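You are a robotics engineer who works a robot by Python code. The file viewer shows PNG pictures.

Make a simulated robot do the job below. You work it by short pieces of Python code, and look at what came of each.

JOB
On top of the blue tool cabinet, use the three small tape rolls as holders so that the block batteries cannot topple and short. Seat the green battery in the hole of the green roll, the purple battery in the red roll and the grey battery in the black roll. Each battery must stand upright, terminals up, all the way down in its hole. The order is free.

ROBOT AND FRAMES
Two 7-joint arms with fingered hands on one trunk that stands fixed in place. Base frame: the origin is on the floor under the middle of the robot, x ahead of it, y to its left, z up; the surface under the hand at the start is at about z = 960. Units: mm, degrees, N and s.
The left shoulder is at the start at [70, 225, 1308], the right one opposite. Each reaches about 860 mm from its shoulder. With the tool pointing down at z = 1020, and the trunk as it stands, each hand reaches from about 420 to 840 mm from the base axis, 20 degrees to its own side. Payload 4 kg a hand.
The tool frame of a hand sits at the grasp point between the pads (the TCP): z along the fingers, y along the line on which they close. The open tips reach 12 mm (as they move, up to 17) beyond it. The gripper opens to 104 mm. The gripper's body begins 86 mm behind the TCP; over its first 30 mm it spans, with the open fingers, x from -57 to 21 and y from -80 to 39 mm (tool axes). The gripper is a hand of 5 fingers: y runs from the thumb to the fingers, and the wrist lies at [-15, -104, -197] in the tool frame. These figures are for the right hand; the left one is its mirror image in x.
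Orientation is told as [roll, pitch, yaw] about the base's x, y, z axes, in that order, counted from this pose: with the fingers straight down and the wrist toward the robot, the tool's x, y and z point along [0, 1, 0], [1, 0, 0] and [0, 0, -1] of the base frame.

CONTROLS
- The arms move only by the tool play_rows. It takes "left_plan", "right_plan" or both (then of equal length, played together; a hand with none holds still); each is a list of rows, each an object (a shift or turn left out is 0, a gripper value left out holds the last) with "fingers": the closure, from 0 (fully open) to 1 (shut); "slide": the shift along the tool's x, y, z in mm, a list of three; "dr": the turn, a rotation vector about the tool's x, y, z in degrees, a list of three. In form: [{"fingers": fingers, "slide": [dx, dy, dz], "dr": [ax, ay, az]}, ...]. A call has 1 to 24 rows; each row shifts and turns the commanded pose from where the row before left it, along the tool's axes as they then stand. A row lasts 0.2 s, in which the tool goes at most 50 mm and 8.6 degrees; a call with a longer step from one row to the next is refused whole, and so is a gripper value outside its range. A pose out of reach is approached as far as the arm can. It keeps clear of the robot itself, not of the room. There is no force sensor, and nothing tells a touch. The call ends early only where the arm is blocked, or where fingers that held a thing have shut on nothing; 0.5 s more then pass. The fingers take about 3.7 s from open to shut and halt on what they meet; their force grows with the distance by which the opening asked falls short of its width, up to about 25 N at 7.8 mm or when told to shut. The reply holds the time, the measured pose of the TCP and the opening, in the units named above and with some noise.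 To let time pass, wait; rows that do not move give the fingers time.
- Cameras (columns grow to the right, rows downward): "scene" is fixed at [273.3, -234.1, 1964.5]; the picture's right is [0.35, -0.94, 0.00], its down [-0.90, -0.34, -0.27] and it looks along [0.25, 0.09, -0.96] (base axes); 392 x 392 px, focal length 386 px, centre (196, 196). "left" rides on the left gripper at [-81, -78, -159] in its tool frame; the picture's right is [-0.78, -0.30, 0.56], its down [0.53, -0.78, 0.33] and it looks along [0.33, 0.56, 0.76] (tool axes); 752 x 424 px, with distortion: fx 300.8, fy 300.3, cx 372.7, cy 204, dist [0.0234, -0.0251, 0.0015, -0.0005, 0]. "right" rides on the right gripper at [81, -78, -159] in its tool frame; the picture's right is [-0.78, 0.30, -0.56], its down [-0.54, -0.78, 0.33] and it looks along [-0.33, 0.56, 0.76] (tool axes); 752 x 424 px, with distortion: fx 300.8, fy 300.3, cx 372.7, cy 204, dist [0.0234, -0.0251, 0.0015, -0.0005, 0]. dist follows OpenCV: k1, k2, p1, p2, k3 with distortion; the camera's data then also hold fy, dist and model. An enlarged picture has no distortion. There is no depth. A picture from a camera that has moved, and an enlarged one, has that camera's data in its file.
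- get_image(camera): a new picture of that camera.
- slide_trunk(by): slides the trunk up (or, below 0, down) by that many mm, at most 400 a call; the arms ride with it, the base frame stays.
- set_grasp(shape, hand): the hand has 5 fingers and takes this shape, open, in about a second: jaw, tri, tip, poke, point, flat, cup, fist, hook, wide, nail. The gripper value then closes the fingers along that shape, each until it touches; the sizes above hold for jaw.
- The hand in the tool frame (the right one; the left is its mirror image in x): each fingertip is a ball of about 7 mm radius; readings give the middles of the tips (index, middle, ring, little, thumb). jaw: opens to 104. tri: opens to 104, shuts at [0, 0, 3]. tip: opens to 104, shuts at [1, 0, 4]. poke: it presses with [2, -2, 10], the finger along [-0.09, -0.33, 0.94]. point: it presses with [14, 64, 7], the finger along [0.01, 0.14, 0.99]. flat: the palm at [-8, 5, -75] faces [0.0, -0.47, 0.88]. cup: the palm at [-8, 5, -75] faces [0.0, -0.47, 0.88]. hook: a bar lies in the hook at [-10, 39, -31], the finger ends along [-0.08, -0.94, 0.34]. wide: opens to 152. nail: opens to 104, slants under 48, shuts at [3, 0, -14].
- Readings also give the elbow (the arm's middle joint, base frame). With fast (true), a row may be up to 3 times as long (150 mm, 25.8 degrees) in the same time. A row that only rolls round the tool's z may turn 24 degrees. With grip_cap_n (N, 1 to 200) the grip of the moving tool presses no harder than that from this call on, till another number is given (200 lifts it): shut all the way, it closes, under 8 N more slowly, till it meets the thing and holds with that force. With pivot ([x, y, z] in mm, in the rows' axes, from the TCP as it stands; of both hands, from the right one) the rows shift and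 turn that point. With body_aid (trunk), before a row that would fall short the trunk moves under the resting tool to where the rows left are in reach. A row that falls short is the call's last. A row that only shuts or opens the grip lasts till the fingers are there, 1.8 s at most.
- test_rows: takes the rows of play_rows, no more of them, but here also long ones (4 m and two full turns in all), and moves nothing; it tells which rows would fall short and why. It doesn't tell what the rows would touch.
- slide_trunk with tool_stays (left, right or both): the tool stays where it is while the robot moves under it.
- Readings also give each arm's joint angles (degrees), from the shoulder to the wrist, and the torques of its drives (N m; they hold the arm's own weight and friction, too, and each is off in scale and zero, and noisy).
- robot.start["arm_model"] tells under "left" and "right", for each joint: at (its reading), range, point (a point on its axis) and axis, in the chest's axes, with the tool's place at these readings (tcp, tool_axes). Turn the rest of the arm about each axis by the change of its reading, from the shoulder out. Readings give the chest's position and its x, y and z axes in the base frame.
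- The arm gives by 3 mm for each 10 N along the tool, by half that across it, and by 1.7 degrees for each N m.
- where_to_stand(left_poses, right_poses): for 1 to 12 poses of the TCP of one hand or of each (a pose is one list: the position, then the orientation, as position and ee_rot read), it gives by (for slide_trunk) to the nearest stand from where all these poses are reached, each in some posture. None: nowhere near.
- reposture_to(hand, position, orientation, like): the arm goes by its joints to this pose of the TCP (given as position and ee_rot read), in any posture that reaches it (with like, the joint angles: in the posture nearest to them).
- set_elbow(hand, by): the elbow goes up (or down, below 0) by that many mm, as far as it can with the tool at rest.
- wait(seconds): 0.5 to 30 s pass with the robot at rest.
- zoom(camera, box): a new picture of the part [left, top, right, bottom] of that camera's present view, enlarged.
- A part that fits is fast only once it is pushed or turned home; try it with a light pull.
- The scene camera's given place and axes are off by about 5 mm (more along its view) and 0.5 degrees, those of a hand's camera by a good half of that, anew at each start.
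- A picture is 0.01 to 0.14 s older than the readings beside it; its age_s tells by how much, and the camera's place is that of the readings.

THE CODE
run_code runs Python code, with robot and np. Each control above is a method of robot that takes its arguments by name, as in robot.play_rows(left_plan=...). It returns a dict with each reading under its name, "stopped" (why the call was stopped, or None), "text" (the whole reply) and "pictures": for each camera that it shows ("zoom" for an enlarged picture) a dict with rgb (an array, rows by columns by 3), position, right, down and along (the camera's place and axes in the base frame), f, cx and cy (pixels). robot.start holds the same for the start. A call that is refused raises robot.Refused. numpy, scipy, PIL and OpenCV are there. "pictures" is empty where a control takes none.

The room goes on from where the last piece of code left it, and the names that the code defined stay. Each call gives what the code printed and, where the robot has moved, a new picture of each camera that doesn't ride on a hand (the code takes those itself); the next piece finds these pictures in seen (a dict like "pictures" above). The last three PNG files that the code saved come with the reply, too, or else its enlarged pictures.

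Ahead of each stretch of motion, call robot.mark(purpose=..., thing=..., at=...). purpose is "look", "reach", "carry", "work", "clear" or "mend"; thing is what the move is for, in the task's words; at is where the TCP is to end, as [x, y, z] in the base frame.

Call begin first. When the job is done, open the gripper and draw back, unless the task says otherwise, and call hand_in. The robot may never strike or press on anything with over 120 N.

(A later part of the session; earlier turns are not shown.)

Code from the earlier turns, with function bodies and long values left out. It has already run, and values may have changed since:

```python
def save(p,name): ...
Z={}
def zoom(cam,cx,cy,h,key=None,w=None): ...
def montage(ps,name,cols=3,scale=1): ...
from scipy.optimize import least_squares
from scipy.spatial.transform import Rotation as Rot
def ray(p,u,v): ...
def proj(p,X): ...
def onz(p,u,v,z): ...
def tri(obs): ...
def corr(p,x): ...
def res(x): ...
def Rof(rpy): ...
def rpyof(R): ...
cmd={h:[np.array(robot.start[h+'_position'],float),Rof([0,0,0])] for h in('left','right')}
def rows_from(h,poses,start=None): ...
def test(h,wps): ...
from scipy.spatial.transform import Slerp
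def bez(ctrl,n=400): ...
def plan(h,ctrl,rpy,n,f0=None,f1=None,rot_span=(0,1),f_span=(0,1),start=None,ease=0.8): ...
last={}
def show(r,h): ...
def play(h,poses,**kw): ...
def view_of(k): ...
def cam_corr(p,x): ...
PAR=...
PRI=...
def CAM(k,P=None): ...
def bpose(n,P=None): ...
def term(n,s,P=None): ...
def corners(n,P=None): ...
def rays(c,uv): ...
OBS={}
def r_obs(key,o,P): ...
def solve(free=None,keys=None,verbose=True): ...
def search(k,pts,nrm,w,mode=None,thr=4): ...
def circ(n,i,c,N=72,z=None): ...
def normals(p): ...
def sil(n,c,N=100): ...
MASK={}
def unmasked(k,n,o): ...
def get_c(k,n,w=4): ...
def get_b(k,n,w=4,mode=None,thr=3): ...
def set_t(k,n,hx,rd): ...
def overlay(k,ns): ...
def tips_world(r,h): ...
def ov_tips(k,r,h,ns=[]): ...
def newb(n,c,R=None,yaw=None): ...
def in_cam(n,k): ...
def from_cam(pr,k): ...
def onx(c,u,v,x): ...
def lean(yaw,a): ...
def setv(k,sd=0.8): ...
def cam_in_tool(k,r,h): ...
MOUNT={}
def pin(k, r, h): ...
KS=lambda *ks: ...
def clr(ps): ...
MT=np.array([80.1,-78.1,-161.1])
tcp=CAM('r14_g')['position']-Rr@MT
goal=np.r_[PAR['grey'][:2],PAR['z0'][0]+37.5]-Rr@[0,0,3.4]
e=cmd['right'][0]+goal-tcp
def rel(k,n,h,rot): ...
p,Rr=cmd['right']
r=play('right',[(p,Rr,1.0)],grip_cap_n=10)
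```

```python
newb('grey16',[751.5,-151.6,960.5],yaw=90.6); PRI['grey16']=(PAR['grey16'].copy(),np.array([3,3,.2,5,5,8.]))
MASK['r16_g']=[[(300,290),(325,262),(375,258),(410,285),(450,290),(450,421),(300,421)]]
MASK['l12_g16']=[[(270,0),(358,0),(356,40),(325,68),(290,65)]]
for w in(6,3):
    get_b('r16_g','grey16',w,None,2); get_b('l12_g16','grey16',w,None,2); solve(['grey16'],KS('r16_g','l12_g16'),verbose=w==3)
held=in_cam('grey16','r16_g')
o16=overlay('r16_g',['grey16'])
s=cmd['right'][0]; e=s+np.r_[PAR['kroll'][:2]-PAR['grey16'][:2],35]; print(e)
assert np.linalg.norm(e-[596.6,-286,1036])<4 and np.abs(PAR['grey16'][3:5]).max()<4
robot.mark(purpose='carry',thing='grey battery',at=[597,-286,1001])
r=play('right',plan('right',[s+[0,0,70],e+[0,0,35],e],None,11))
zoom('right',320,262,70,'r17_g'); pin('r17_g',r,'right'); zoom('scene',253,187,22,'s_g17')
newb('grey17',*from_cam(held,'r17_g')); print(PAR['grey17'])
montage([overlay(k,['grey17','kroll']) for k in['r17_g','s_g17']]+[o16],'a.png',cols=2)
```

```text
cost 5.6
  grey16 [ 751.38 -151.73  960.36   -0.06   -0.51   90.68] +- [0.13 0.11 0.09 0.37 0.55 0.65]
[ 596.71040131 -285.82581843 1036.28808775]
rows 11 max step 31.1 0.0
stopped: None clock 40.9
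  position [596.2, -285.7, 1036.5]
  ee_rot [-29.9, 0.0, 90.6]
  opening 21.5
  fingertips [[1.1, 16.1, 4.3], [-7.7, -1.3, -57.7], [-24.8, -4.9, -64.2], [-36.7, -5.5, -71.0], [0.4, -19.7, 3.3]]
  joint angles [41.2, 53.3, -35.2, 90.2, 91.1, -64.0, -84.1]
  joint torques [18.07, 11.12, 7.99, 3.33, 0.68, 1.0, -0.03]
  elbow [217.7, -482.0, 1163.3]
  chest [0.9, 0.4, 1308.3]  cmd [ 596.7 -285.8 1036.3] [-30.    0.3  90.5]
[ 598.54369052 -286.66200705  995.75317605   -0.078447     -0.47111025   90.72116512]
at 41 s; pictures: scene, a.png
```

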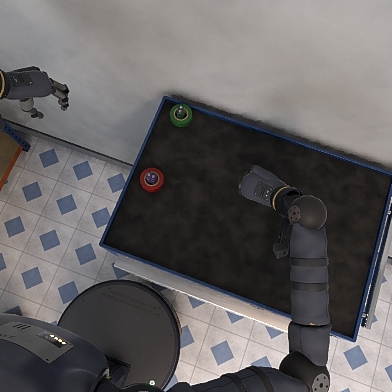

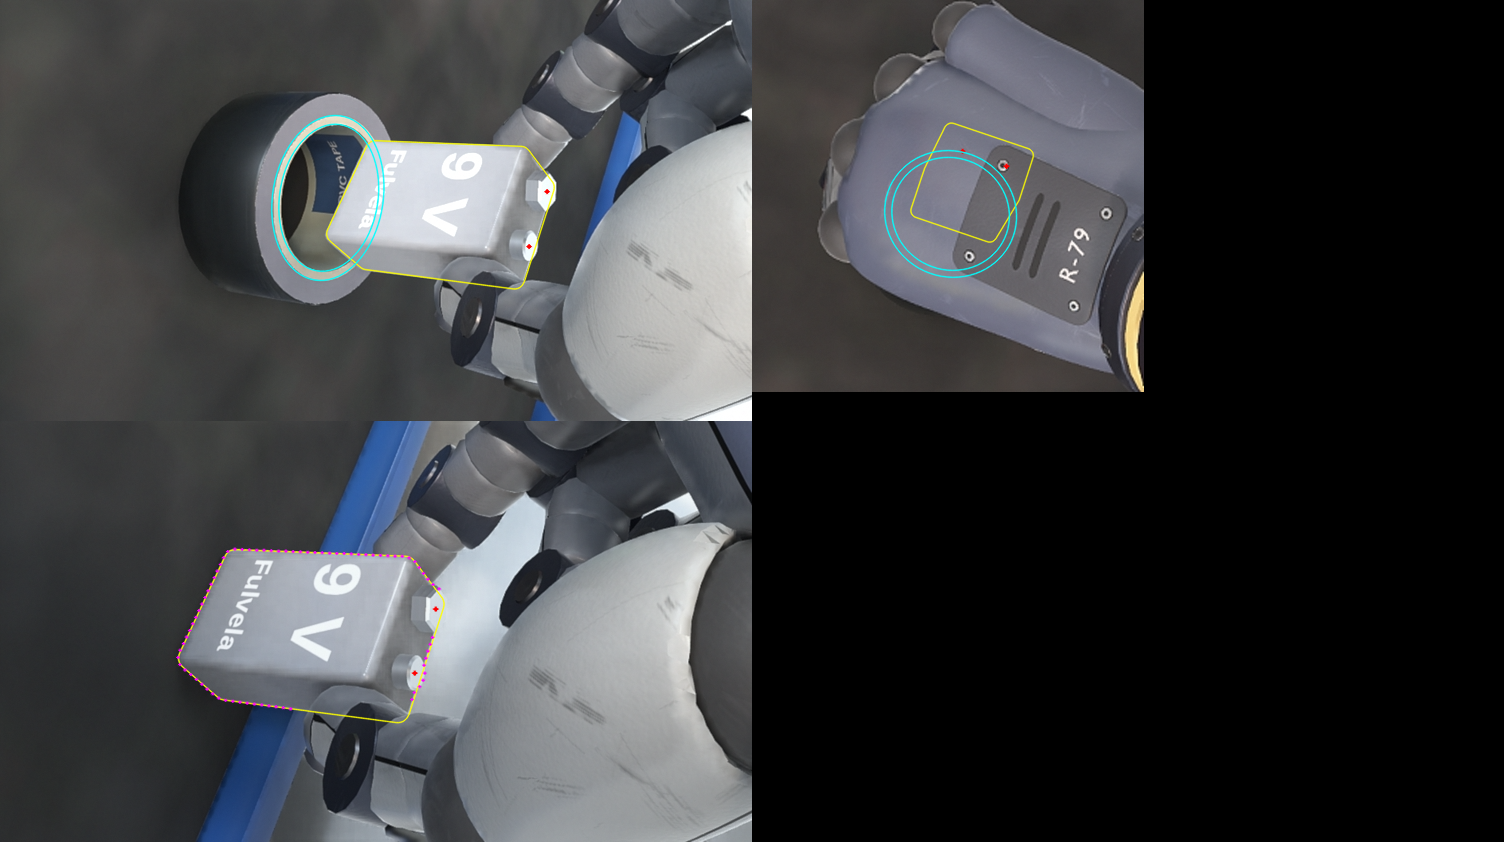

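```python
MASK['r17_g']=[[(432,285),(450,260),(490,256),(520,280),(560,290),(560,421),(432,421)],[(520,170),(565,170),(565,210),(548,265),(508,265)]]
MASK[('r17_g','kroll')]=[[(322,236),(372,136),(530,142),(560,185),(522,292),(360,273)]]
zoom('right',312,255,48,'r17_h')
a,b=Z['r17_g'],Z['r17_h']
cv=lambda poly:[((u-a['cx'])/a['f']*b['f']+b['cx'],(v-a['cy'])/a['f']*b['f']+b['cy']) for u,v in poly]
MASK['r17_h']=[cv(p) for p in MASK['r17_g']]; MASK[('r17_h','kroll')]=[cv(p) for p in MASK[('r17_g','kroll')]]
PRI['v_r17']=(PRI['v_r17'][0],np.array([1.2,1.2,1.2,.1,.1,.1]))
for w in(4,3):
    for k in('r17_g','r17_h'): get_c(k,'kroll',w)
    solve(['v_r17'],KS('r17_g','r17_h'),verbose=w==3)
newb('grey17',*from_cam(held,'r17_g')); print('from grip',PAR['grey17'].round(2))
PRI['grey17']=(PAR['grey17'].copy(),np.array([1.5,1.5,.7,2,2,3.]))
for w in(4,3):
    for k in('r17_g','r17_h'): get_b(k,'grey17',w,None,2)
    solve(['grey17','v_r17'],KS('r17_g','r17_h'),verbose=w==3)
print(PAR['kroll'].round(2)); print(cam_in_tool('r17_g',last['right'],'right'))
montage([overlay('r17_h',['grey17','kroll'])],'a.png',cols=1,scale=1.8)
```

```text
cost 3.5
  v_r17 [ 0.83  0.22  1.09  0.01 -0.01  0.01] +- [0.37 0.36 0.33 0.09 0.09 0.09]
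from grip [ 598.42 -286.7   995.28   -0.08   -0.45   90.72]
cost 4.8
  grey17 [ 598.07 -287.12  995.22   -0.55   -0.32   91.26] +- [0.35 0.17 0.38 0.4  0.54 0.63]
  v_r17 [ 0.82  0.23  1.1   0.01 -0.01  0.01] +- [0.36 0.36 0.31 0.09 0.09 0.09]
[ 598.46 -285.63  985.45   17.37   19.49]
(array([  81.59411861,  -78.43217618, -159.27348664]), array([  79.64552157,  -76.4278704 , -159.68878056]))
at 41 s; pictures: a.png
```

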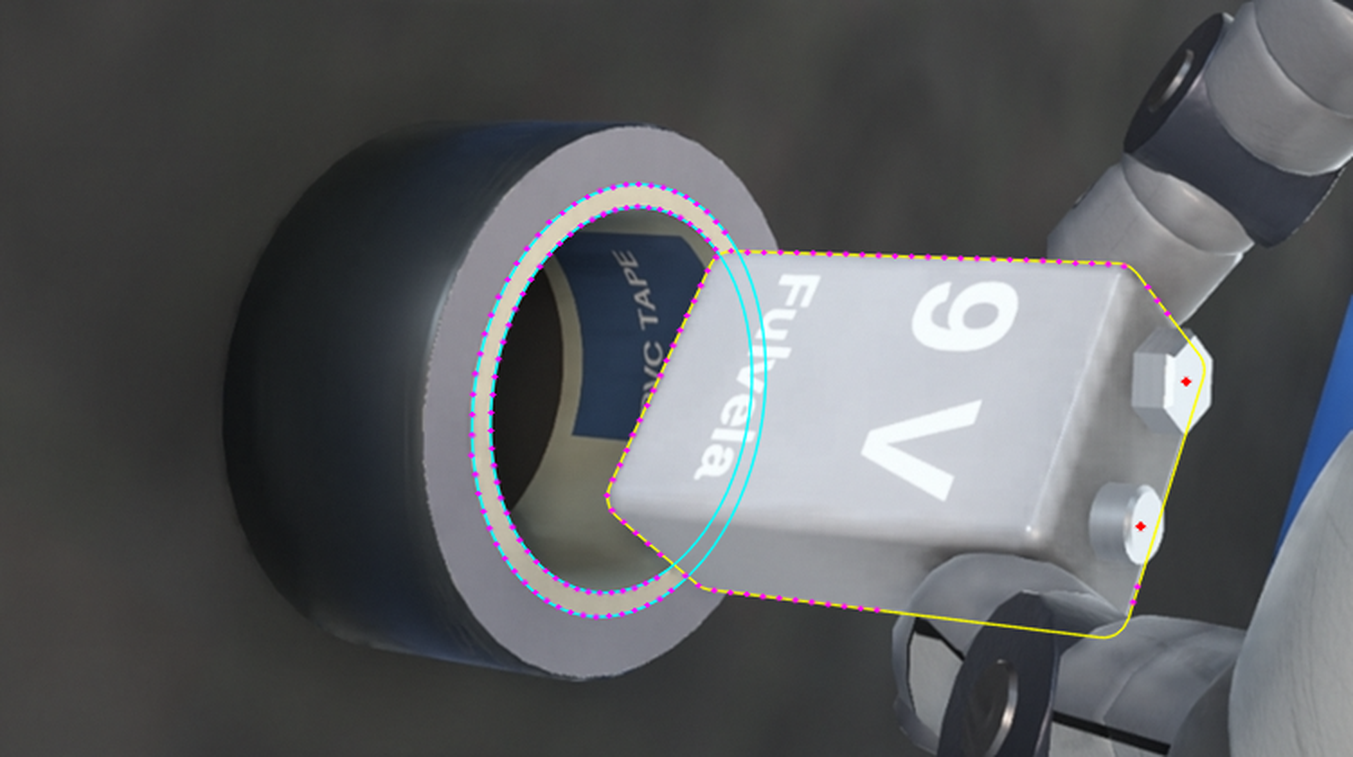

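```python
held=in_cam('grey17','r17_g'); MOUNT['right']=cam_in_tool('r17_g',last['right'],'right')[1]
s=cmd['right'][0]; Rr=cmd['right'][1]; d=np.array([0.4,1.2,0])
r=play('right',[(s+d*k+[0,0,-z],Rr,None) for k,z in[(0.8,2),(1,6),(1,11),(1,17),(1,23),(1,29),(1,33),(1,35.2)]])
zoom('right',335,262,65,'r18_g'); pin('r18_g',r,'right')
newb('grey18',*from_cam(held,'r18_g')); print(PAR['grey18'])
montage([overlay('r18_g',['grey18','kroll'])],'a.png',cols=1,scale=1.8)
```

```text
rows 8 max step 6.0 0.0
stopped: None clock 43.0
  position [595.9, -283.4, 1001.3]
  ee_rot [-29.9, 0.0, 90.6]
  opening 20.5
  fingertips [[1.1, 16.1, 4.3], [-7.7, -1.3, -57.7], [-24.8, -4.9, -64.2], [-36.7, -5.5, -71.0], [1.2, -19.9, 2.8]]
  joint angles [38.3, 51.7, -35.7, 88.1, 90.3, -61.1, -87.1]
  joint torques [18.96, 10.11, 7.34, 3.36, 0.59, 0.8, -0.04]
  elbow [216.6, -476.6, 1149.3]
  chest [0.8, 0.3, 1308.2]  cmd [ 597.1 -284.6 1001.1] [-30.    0.3  90.5]
[ 597.58126796 -284.79309538  959.83845906   -0.5199599    -0.23625236   91.24133784]
at 43 s; pictures: scene, a.png
```

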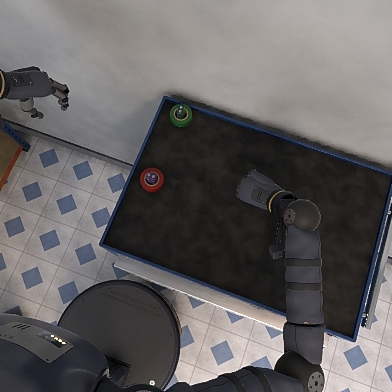

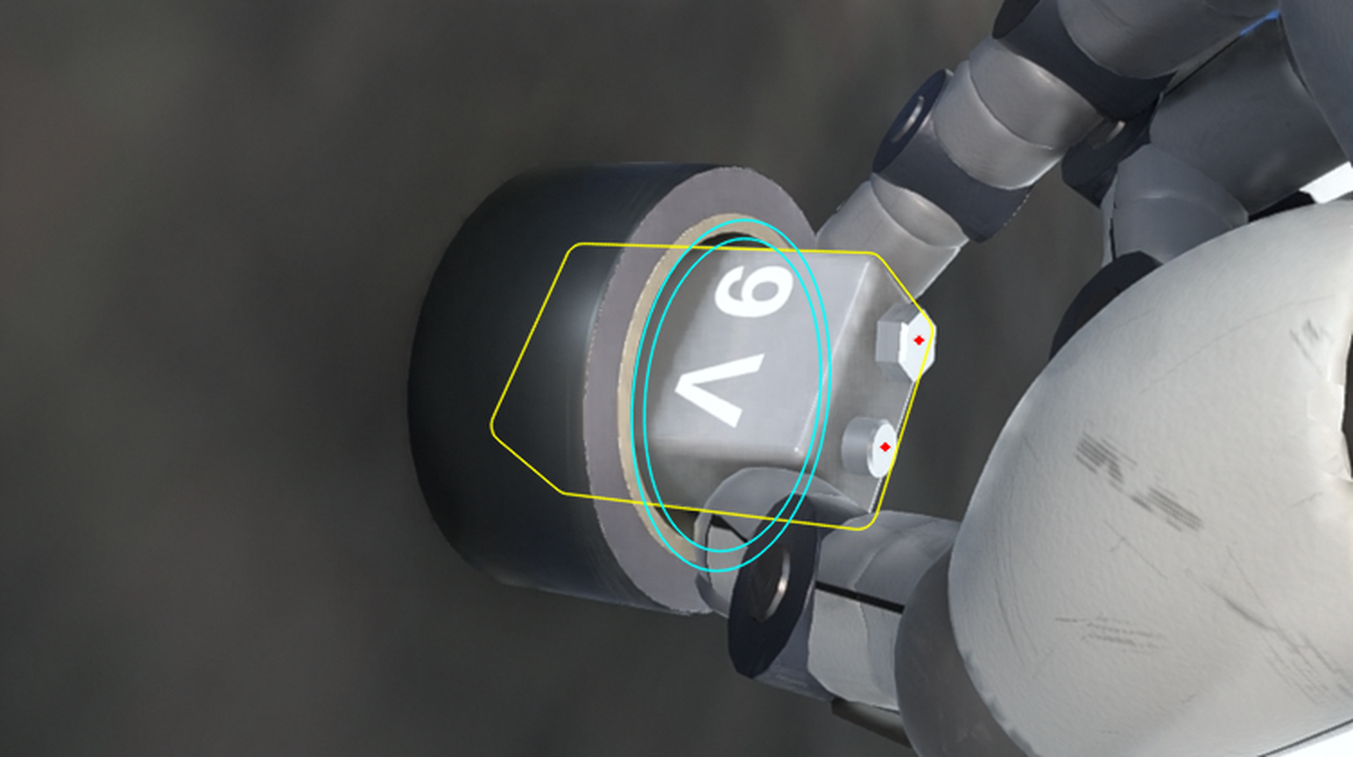

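```python
PRI['v_r18']=(PRI['v_r18'][0],np.array([1.5,1.5,1.5,.15,.15,.15]))
MASK[('r18_g','kroll')]=[[(388,136),(490,136),(530,180),(530,330),(385,345),(383,283),(365,275),(360,200)],[(450,90),(540,90),(540,140),(450,140)]]
OBS[('c','r18_g','kroll',4)]=np.array([[617,415],[732,213],[670,552]],float)/1.8
solve(['v_r18'],KS('r18_g'),verbose=False)
for w in(3,3):
    get_c('r18_g','kroll',w); del OBS[('c','r18_g','kroll',3)]; solve(['v_r18'],KS('r18_g'),verbose=False)
newb('grey18',*from_cam(held,'r18_g')); print(PAR['grey18'].round(2),PAR['z0'],PAR['kroll'].round(2))
montage([overlay('r18_g',['grey18','kroll'])],'a.png',cols=1,scale=1.5)
```

```text
[ 598.53 -285.05  961.29   -0.51   -0.27   91.22] [960.47833859] [ 598.46 -285.63  985.45   17.37   19.49]
at 43 s; pictures: a.png
```

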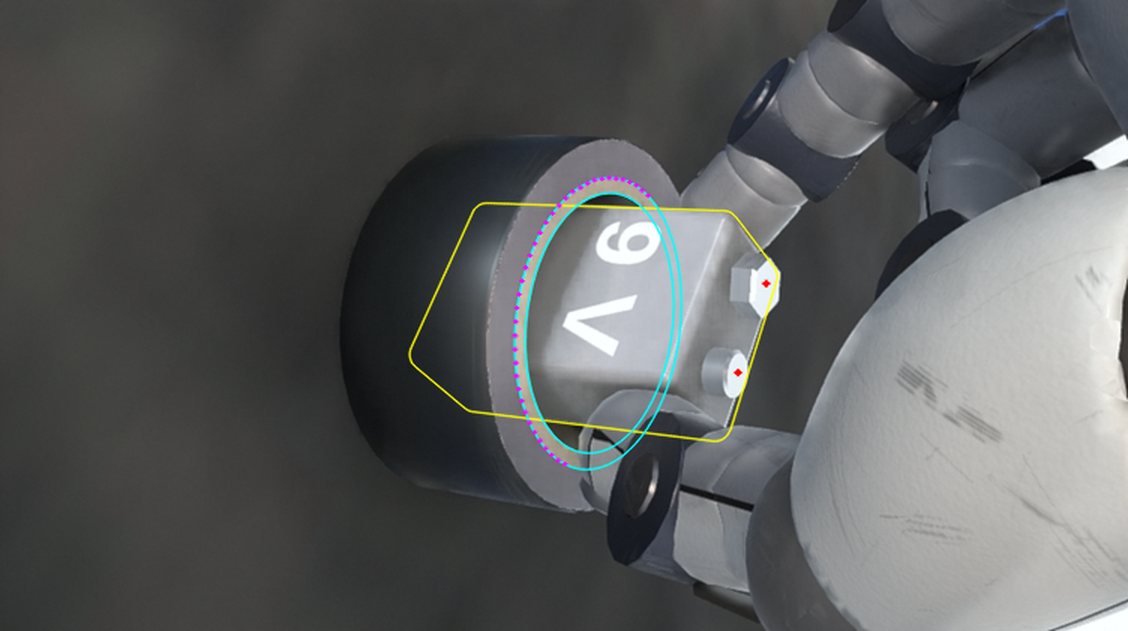

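```python
robot.mark(purpose='clear',thing='grey battery',at=[560,-410,1150])
s=cmd['right'][0]+[0,0,-0.6]; Rr=cmd['right'][1]
ps=[(s,Rr,None),(s,Rr,0.62),(s+[0,0,7],Rr,0.62),(s+[0,0,22],Rr,0.6)]
st=[ps[-1][0],Rr]
C=bez([st[0],st[0]+[0,0,75],[560,-410,1150]]); sl=np.r_[0,np.cumsum(np.linalg.norm(np.diff(C,axis=0),axis=1))]; sl/=sl[-1]
S=Slerp([0,1],Rot.from_matrix([Rr,Rof([-15,0,70])]))
for u in [0.12,0.28,0.46,0.64,0.8,0.92,0.98,1]:
    ps.append((np.array([np.interp(u,sl,C[:,k]) for k in range(3)]),S(max(0,(u-0.12)/0.88)).as_matrix(),0.6-0.3*u))
r=play('right',ps)
q=robot.get_image(camera='right'); save(q['pictures']['right'],'right.png')
for k,(x,y) in {'groll':(181,113),'rroll':(151,178),'kroll':(253,187)}.items(): zoom('scene',x,y,20,'s_f'+k)
montage([Z['s_f'+k] for k in['groll','rroll','kroll']],'a.png')
```

```text
rows 12 max step 34.8 5.2
stopped: None clock 46.5
  position [560.6, -409.7, 1149.1]
  ee_rot [-15.1, -0.1, 70.4]
  opening 74.7
  fingertips [[-0.6, 42.9, 4.4], [-8.3, -3.9, -48.2], [-25.5, -7.2, -55.9], [-37.5, -7.9, -62.1], [0.1, -44.0, 3.4]]
  joint angles [53.3, 64.6, -31.0, 84.6, 97.5, -82.2, -63.5]
  joint torques [17.64, 11.03, 7.39, 2.33, 0.54, 0.64, -0.04]
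  elbow [201.3, -518.5, 1230.3]
  chest [0.8, 0.2, 1307.8]  cmd [ 560. -410. 1150.] [-15.   0.  70.]
at 47 s; pictures: scene, right.png, a.png
```

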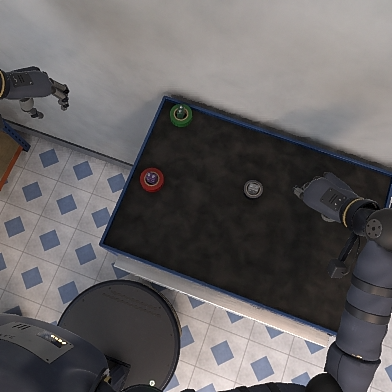

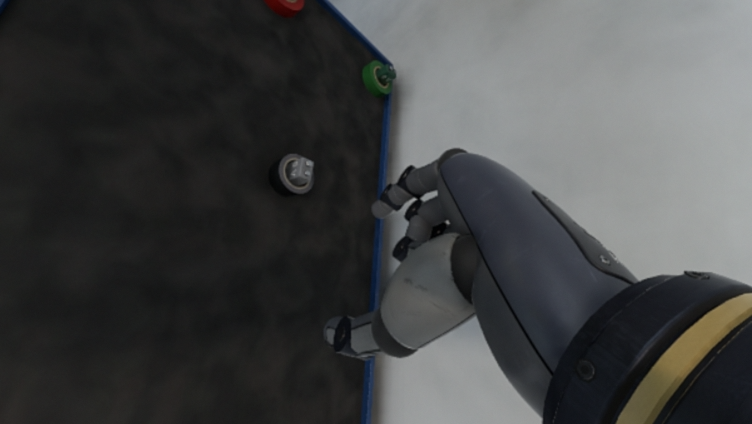

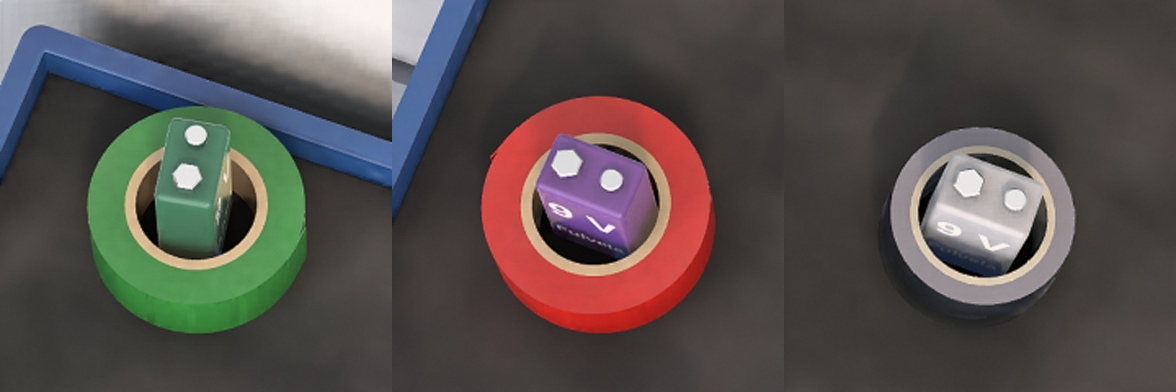

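```python
zoom('right',295,173,36,'r19_k'); pin('r19_k',last['right'],'right'); zoom('left',585,72,40,'l19_r'); zoom('left',425,70,36,'l19_g'); setv('l19_r')
montage([overlay('r19_k',['kroll']),overlay('l19_r',['rroll']),overlay('l19_g',['groll'])],'a.png',cols=2)
```

```text
at 47 s; pictures: a.png
```

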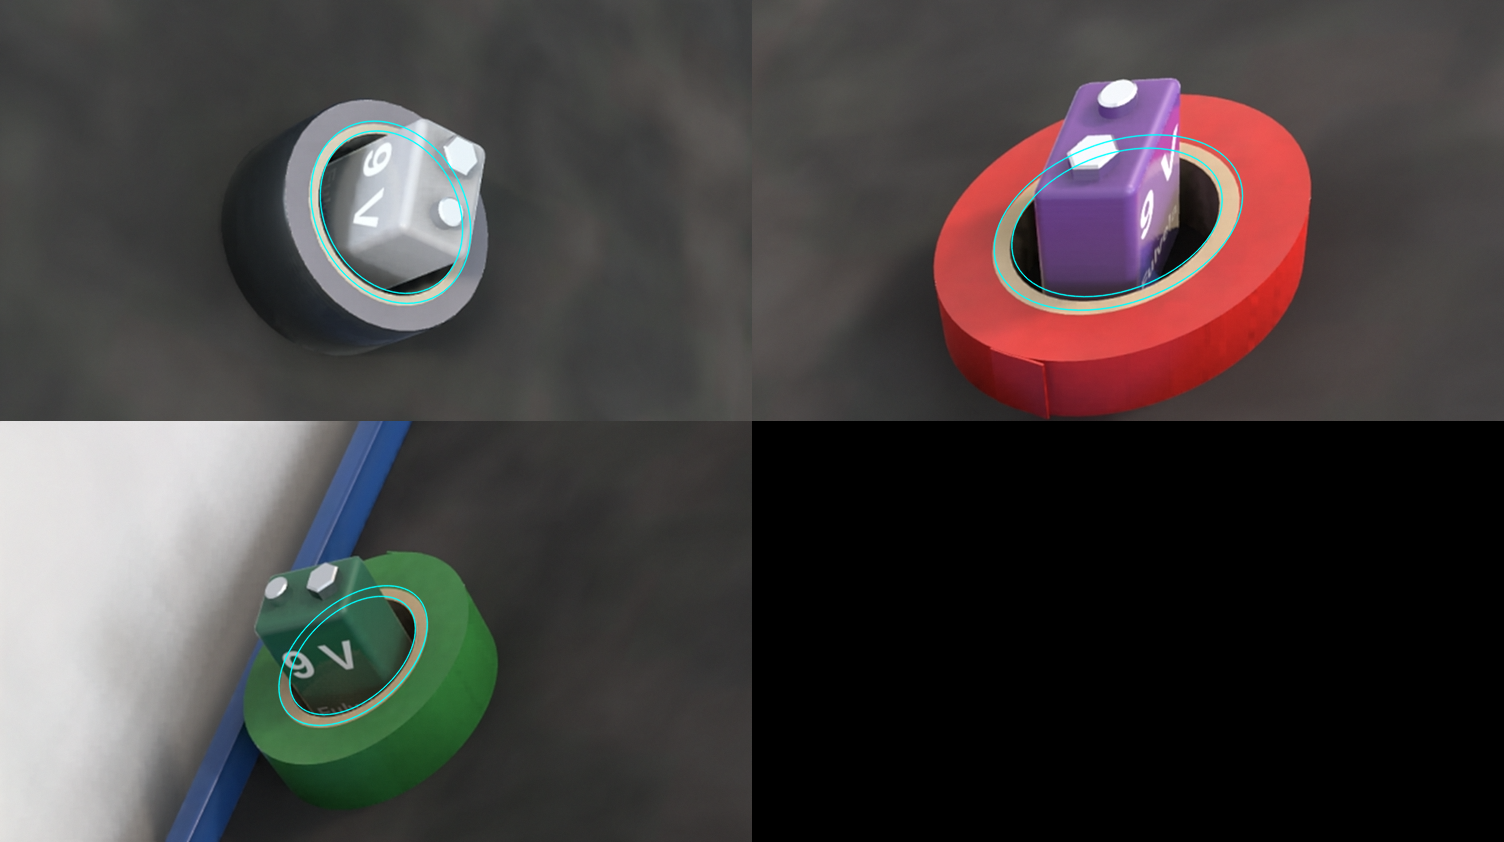

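```python
for w in(5,3):
    get_c('r19_k','kroll',w); get_c('l19_r','rroll',w); get_c('l19_g','groll',w)
    solve(['v_r19','v_l19'],KS('r19_k','l19_r','l19_g'),verbose=False)
fin={'green':('groll',[('s_fgroll',(186,176),(196,134)),('l19_g',(322,577-421),(276,587-421))]),
'purple':('rroll',[('s_frroll',(567-392,163),(611-392,179)),('l19_r',(1093-752,150),(1118-752,93))]),
'grey':('kroll',[('s_fkroll',(969-784,183),(1015-784,199)),('r19_k',(461,156),(450,212))])}
print('terminal height when standing on the top',(PAR['z0'][0]+PAR['dim'][4]).round(1))
for n,(ro,obs) in fin.items():
    X=[least_squares(lambda X:np.concatenate([proj(CAM(o[0]),X)-o[i] for o in obs]),PAR[ro][:3]).x for i in(1,2)]
    print(n,'terminal z',X[0][2].round(1),X[1][2].round(1),'off hole centre',((X[0]+X[1])/2-PAR[ro][:3])[:2].round(1))
```

```text
terminal height when standing on the top 1007.4
green terminal z 1007.9 1007.8 off hole centre [0.2 0.8]
purple terminal z 1008.2 1008.2 off hole centre [ 0.6 -1. ]
grey terminal z 1007.1 1006.8 off hole centre [0.1 0.9]
at 47 s; pictures: none, as the robot has not moved
```

Request:
hand_in()

```text
Handed in.
```

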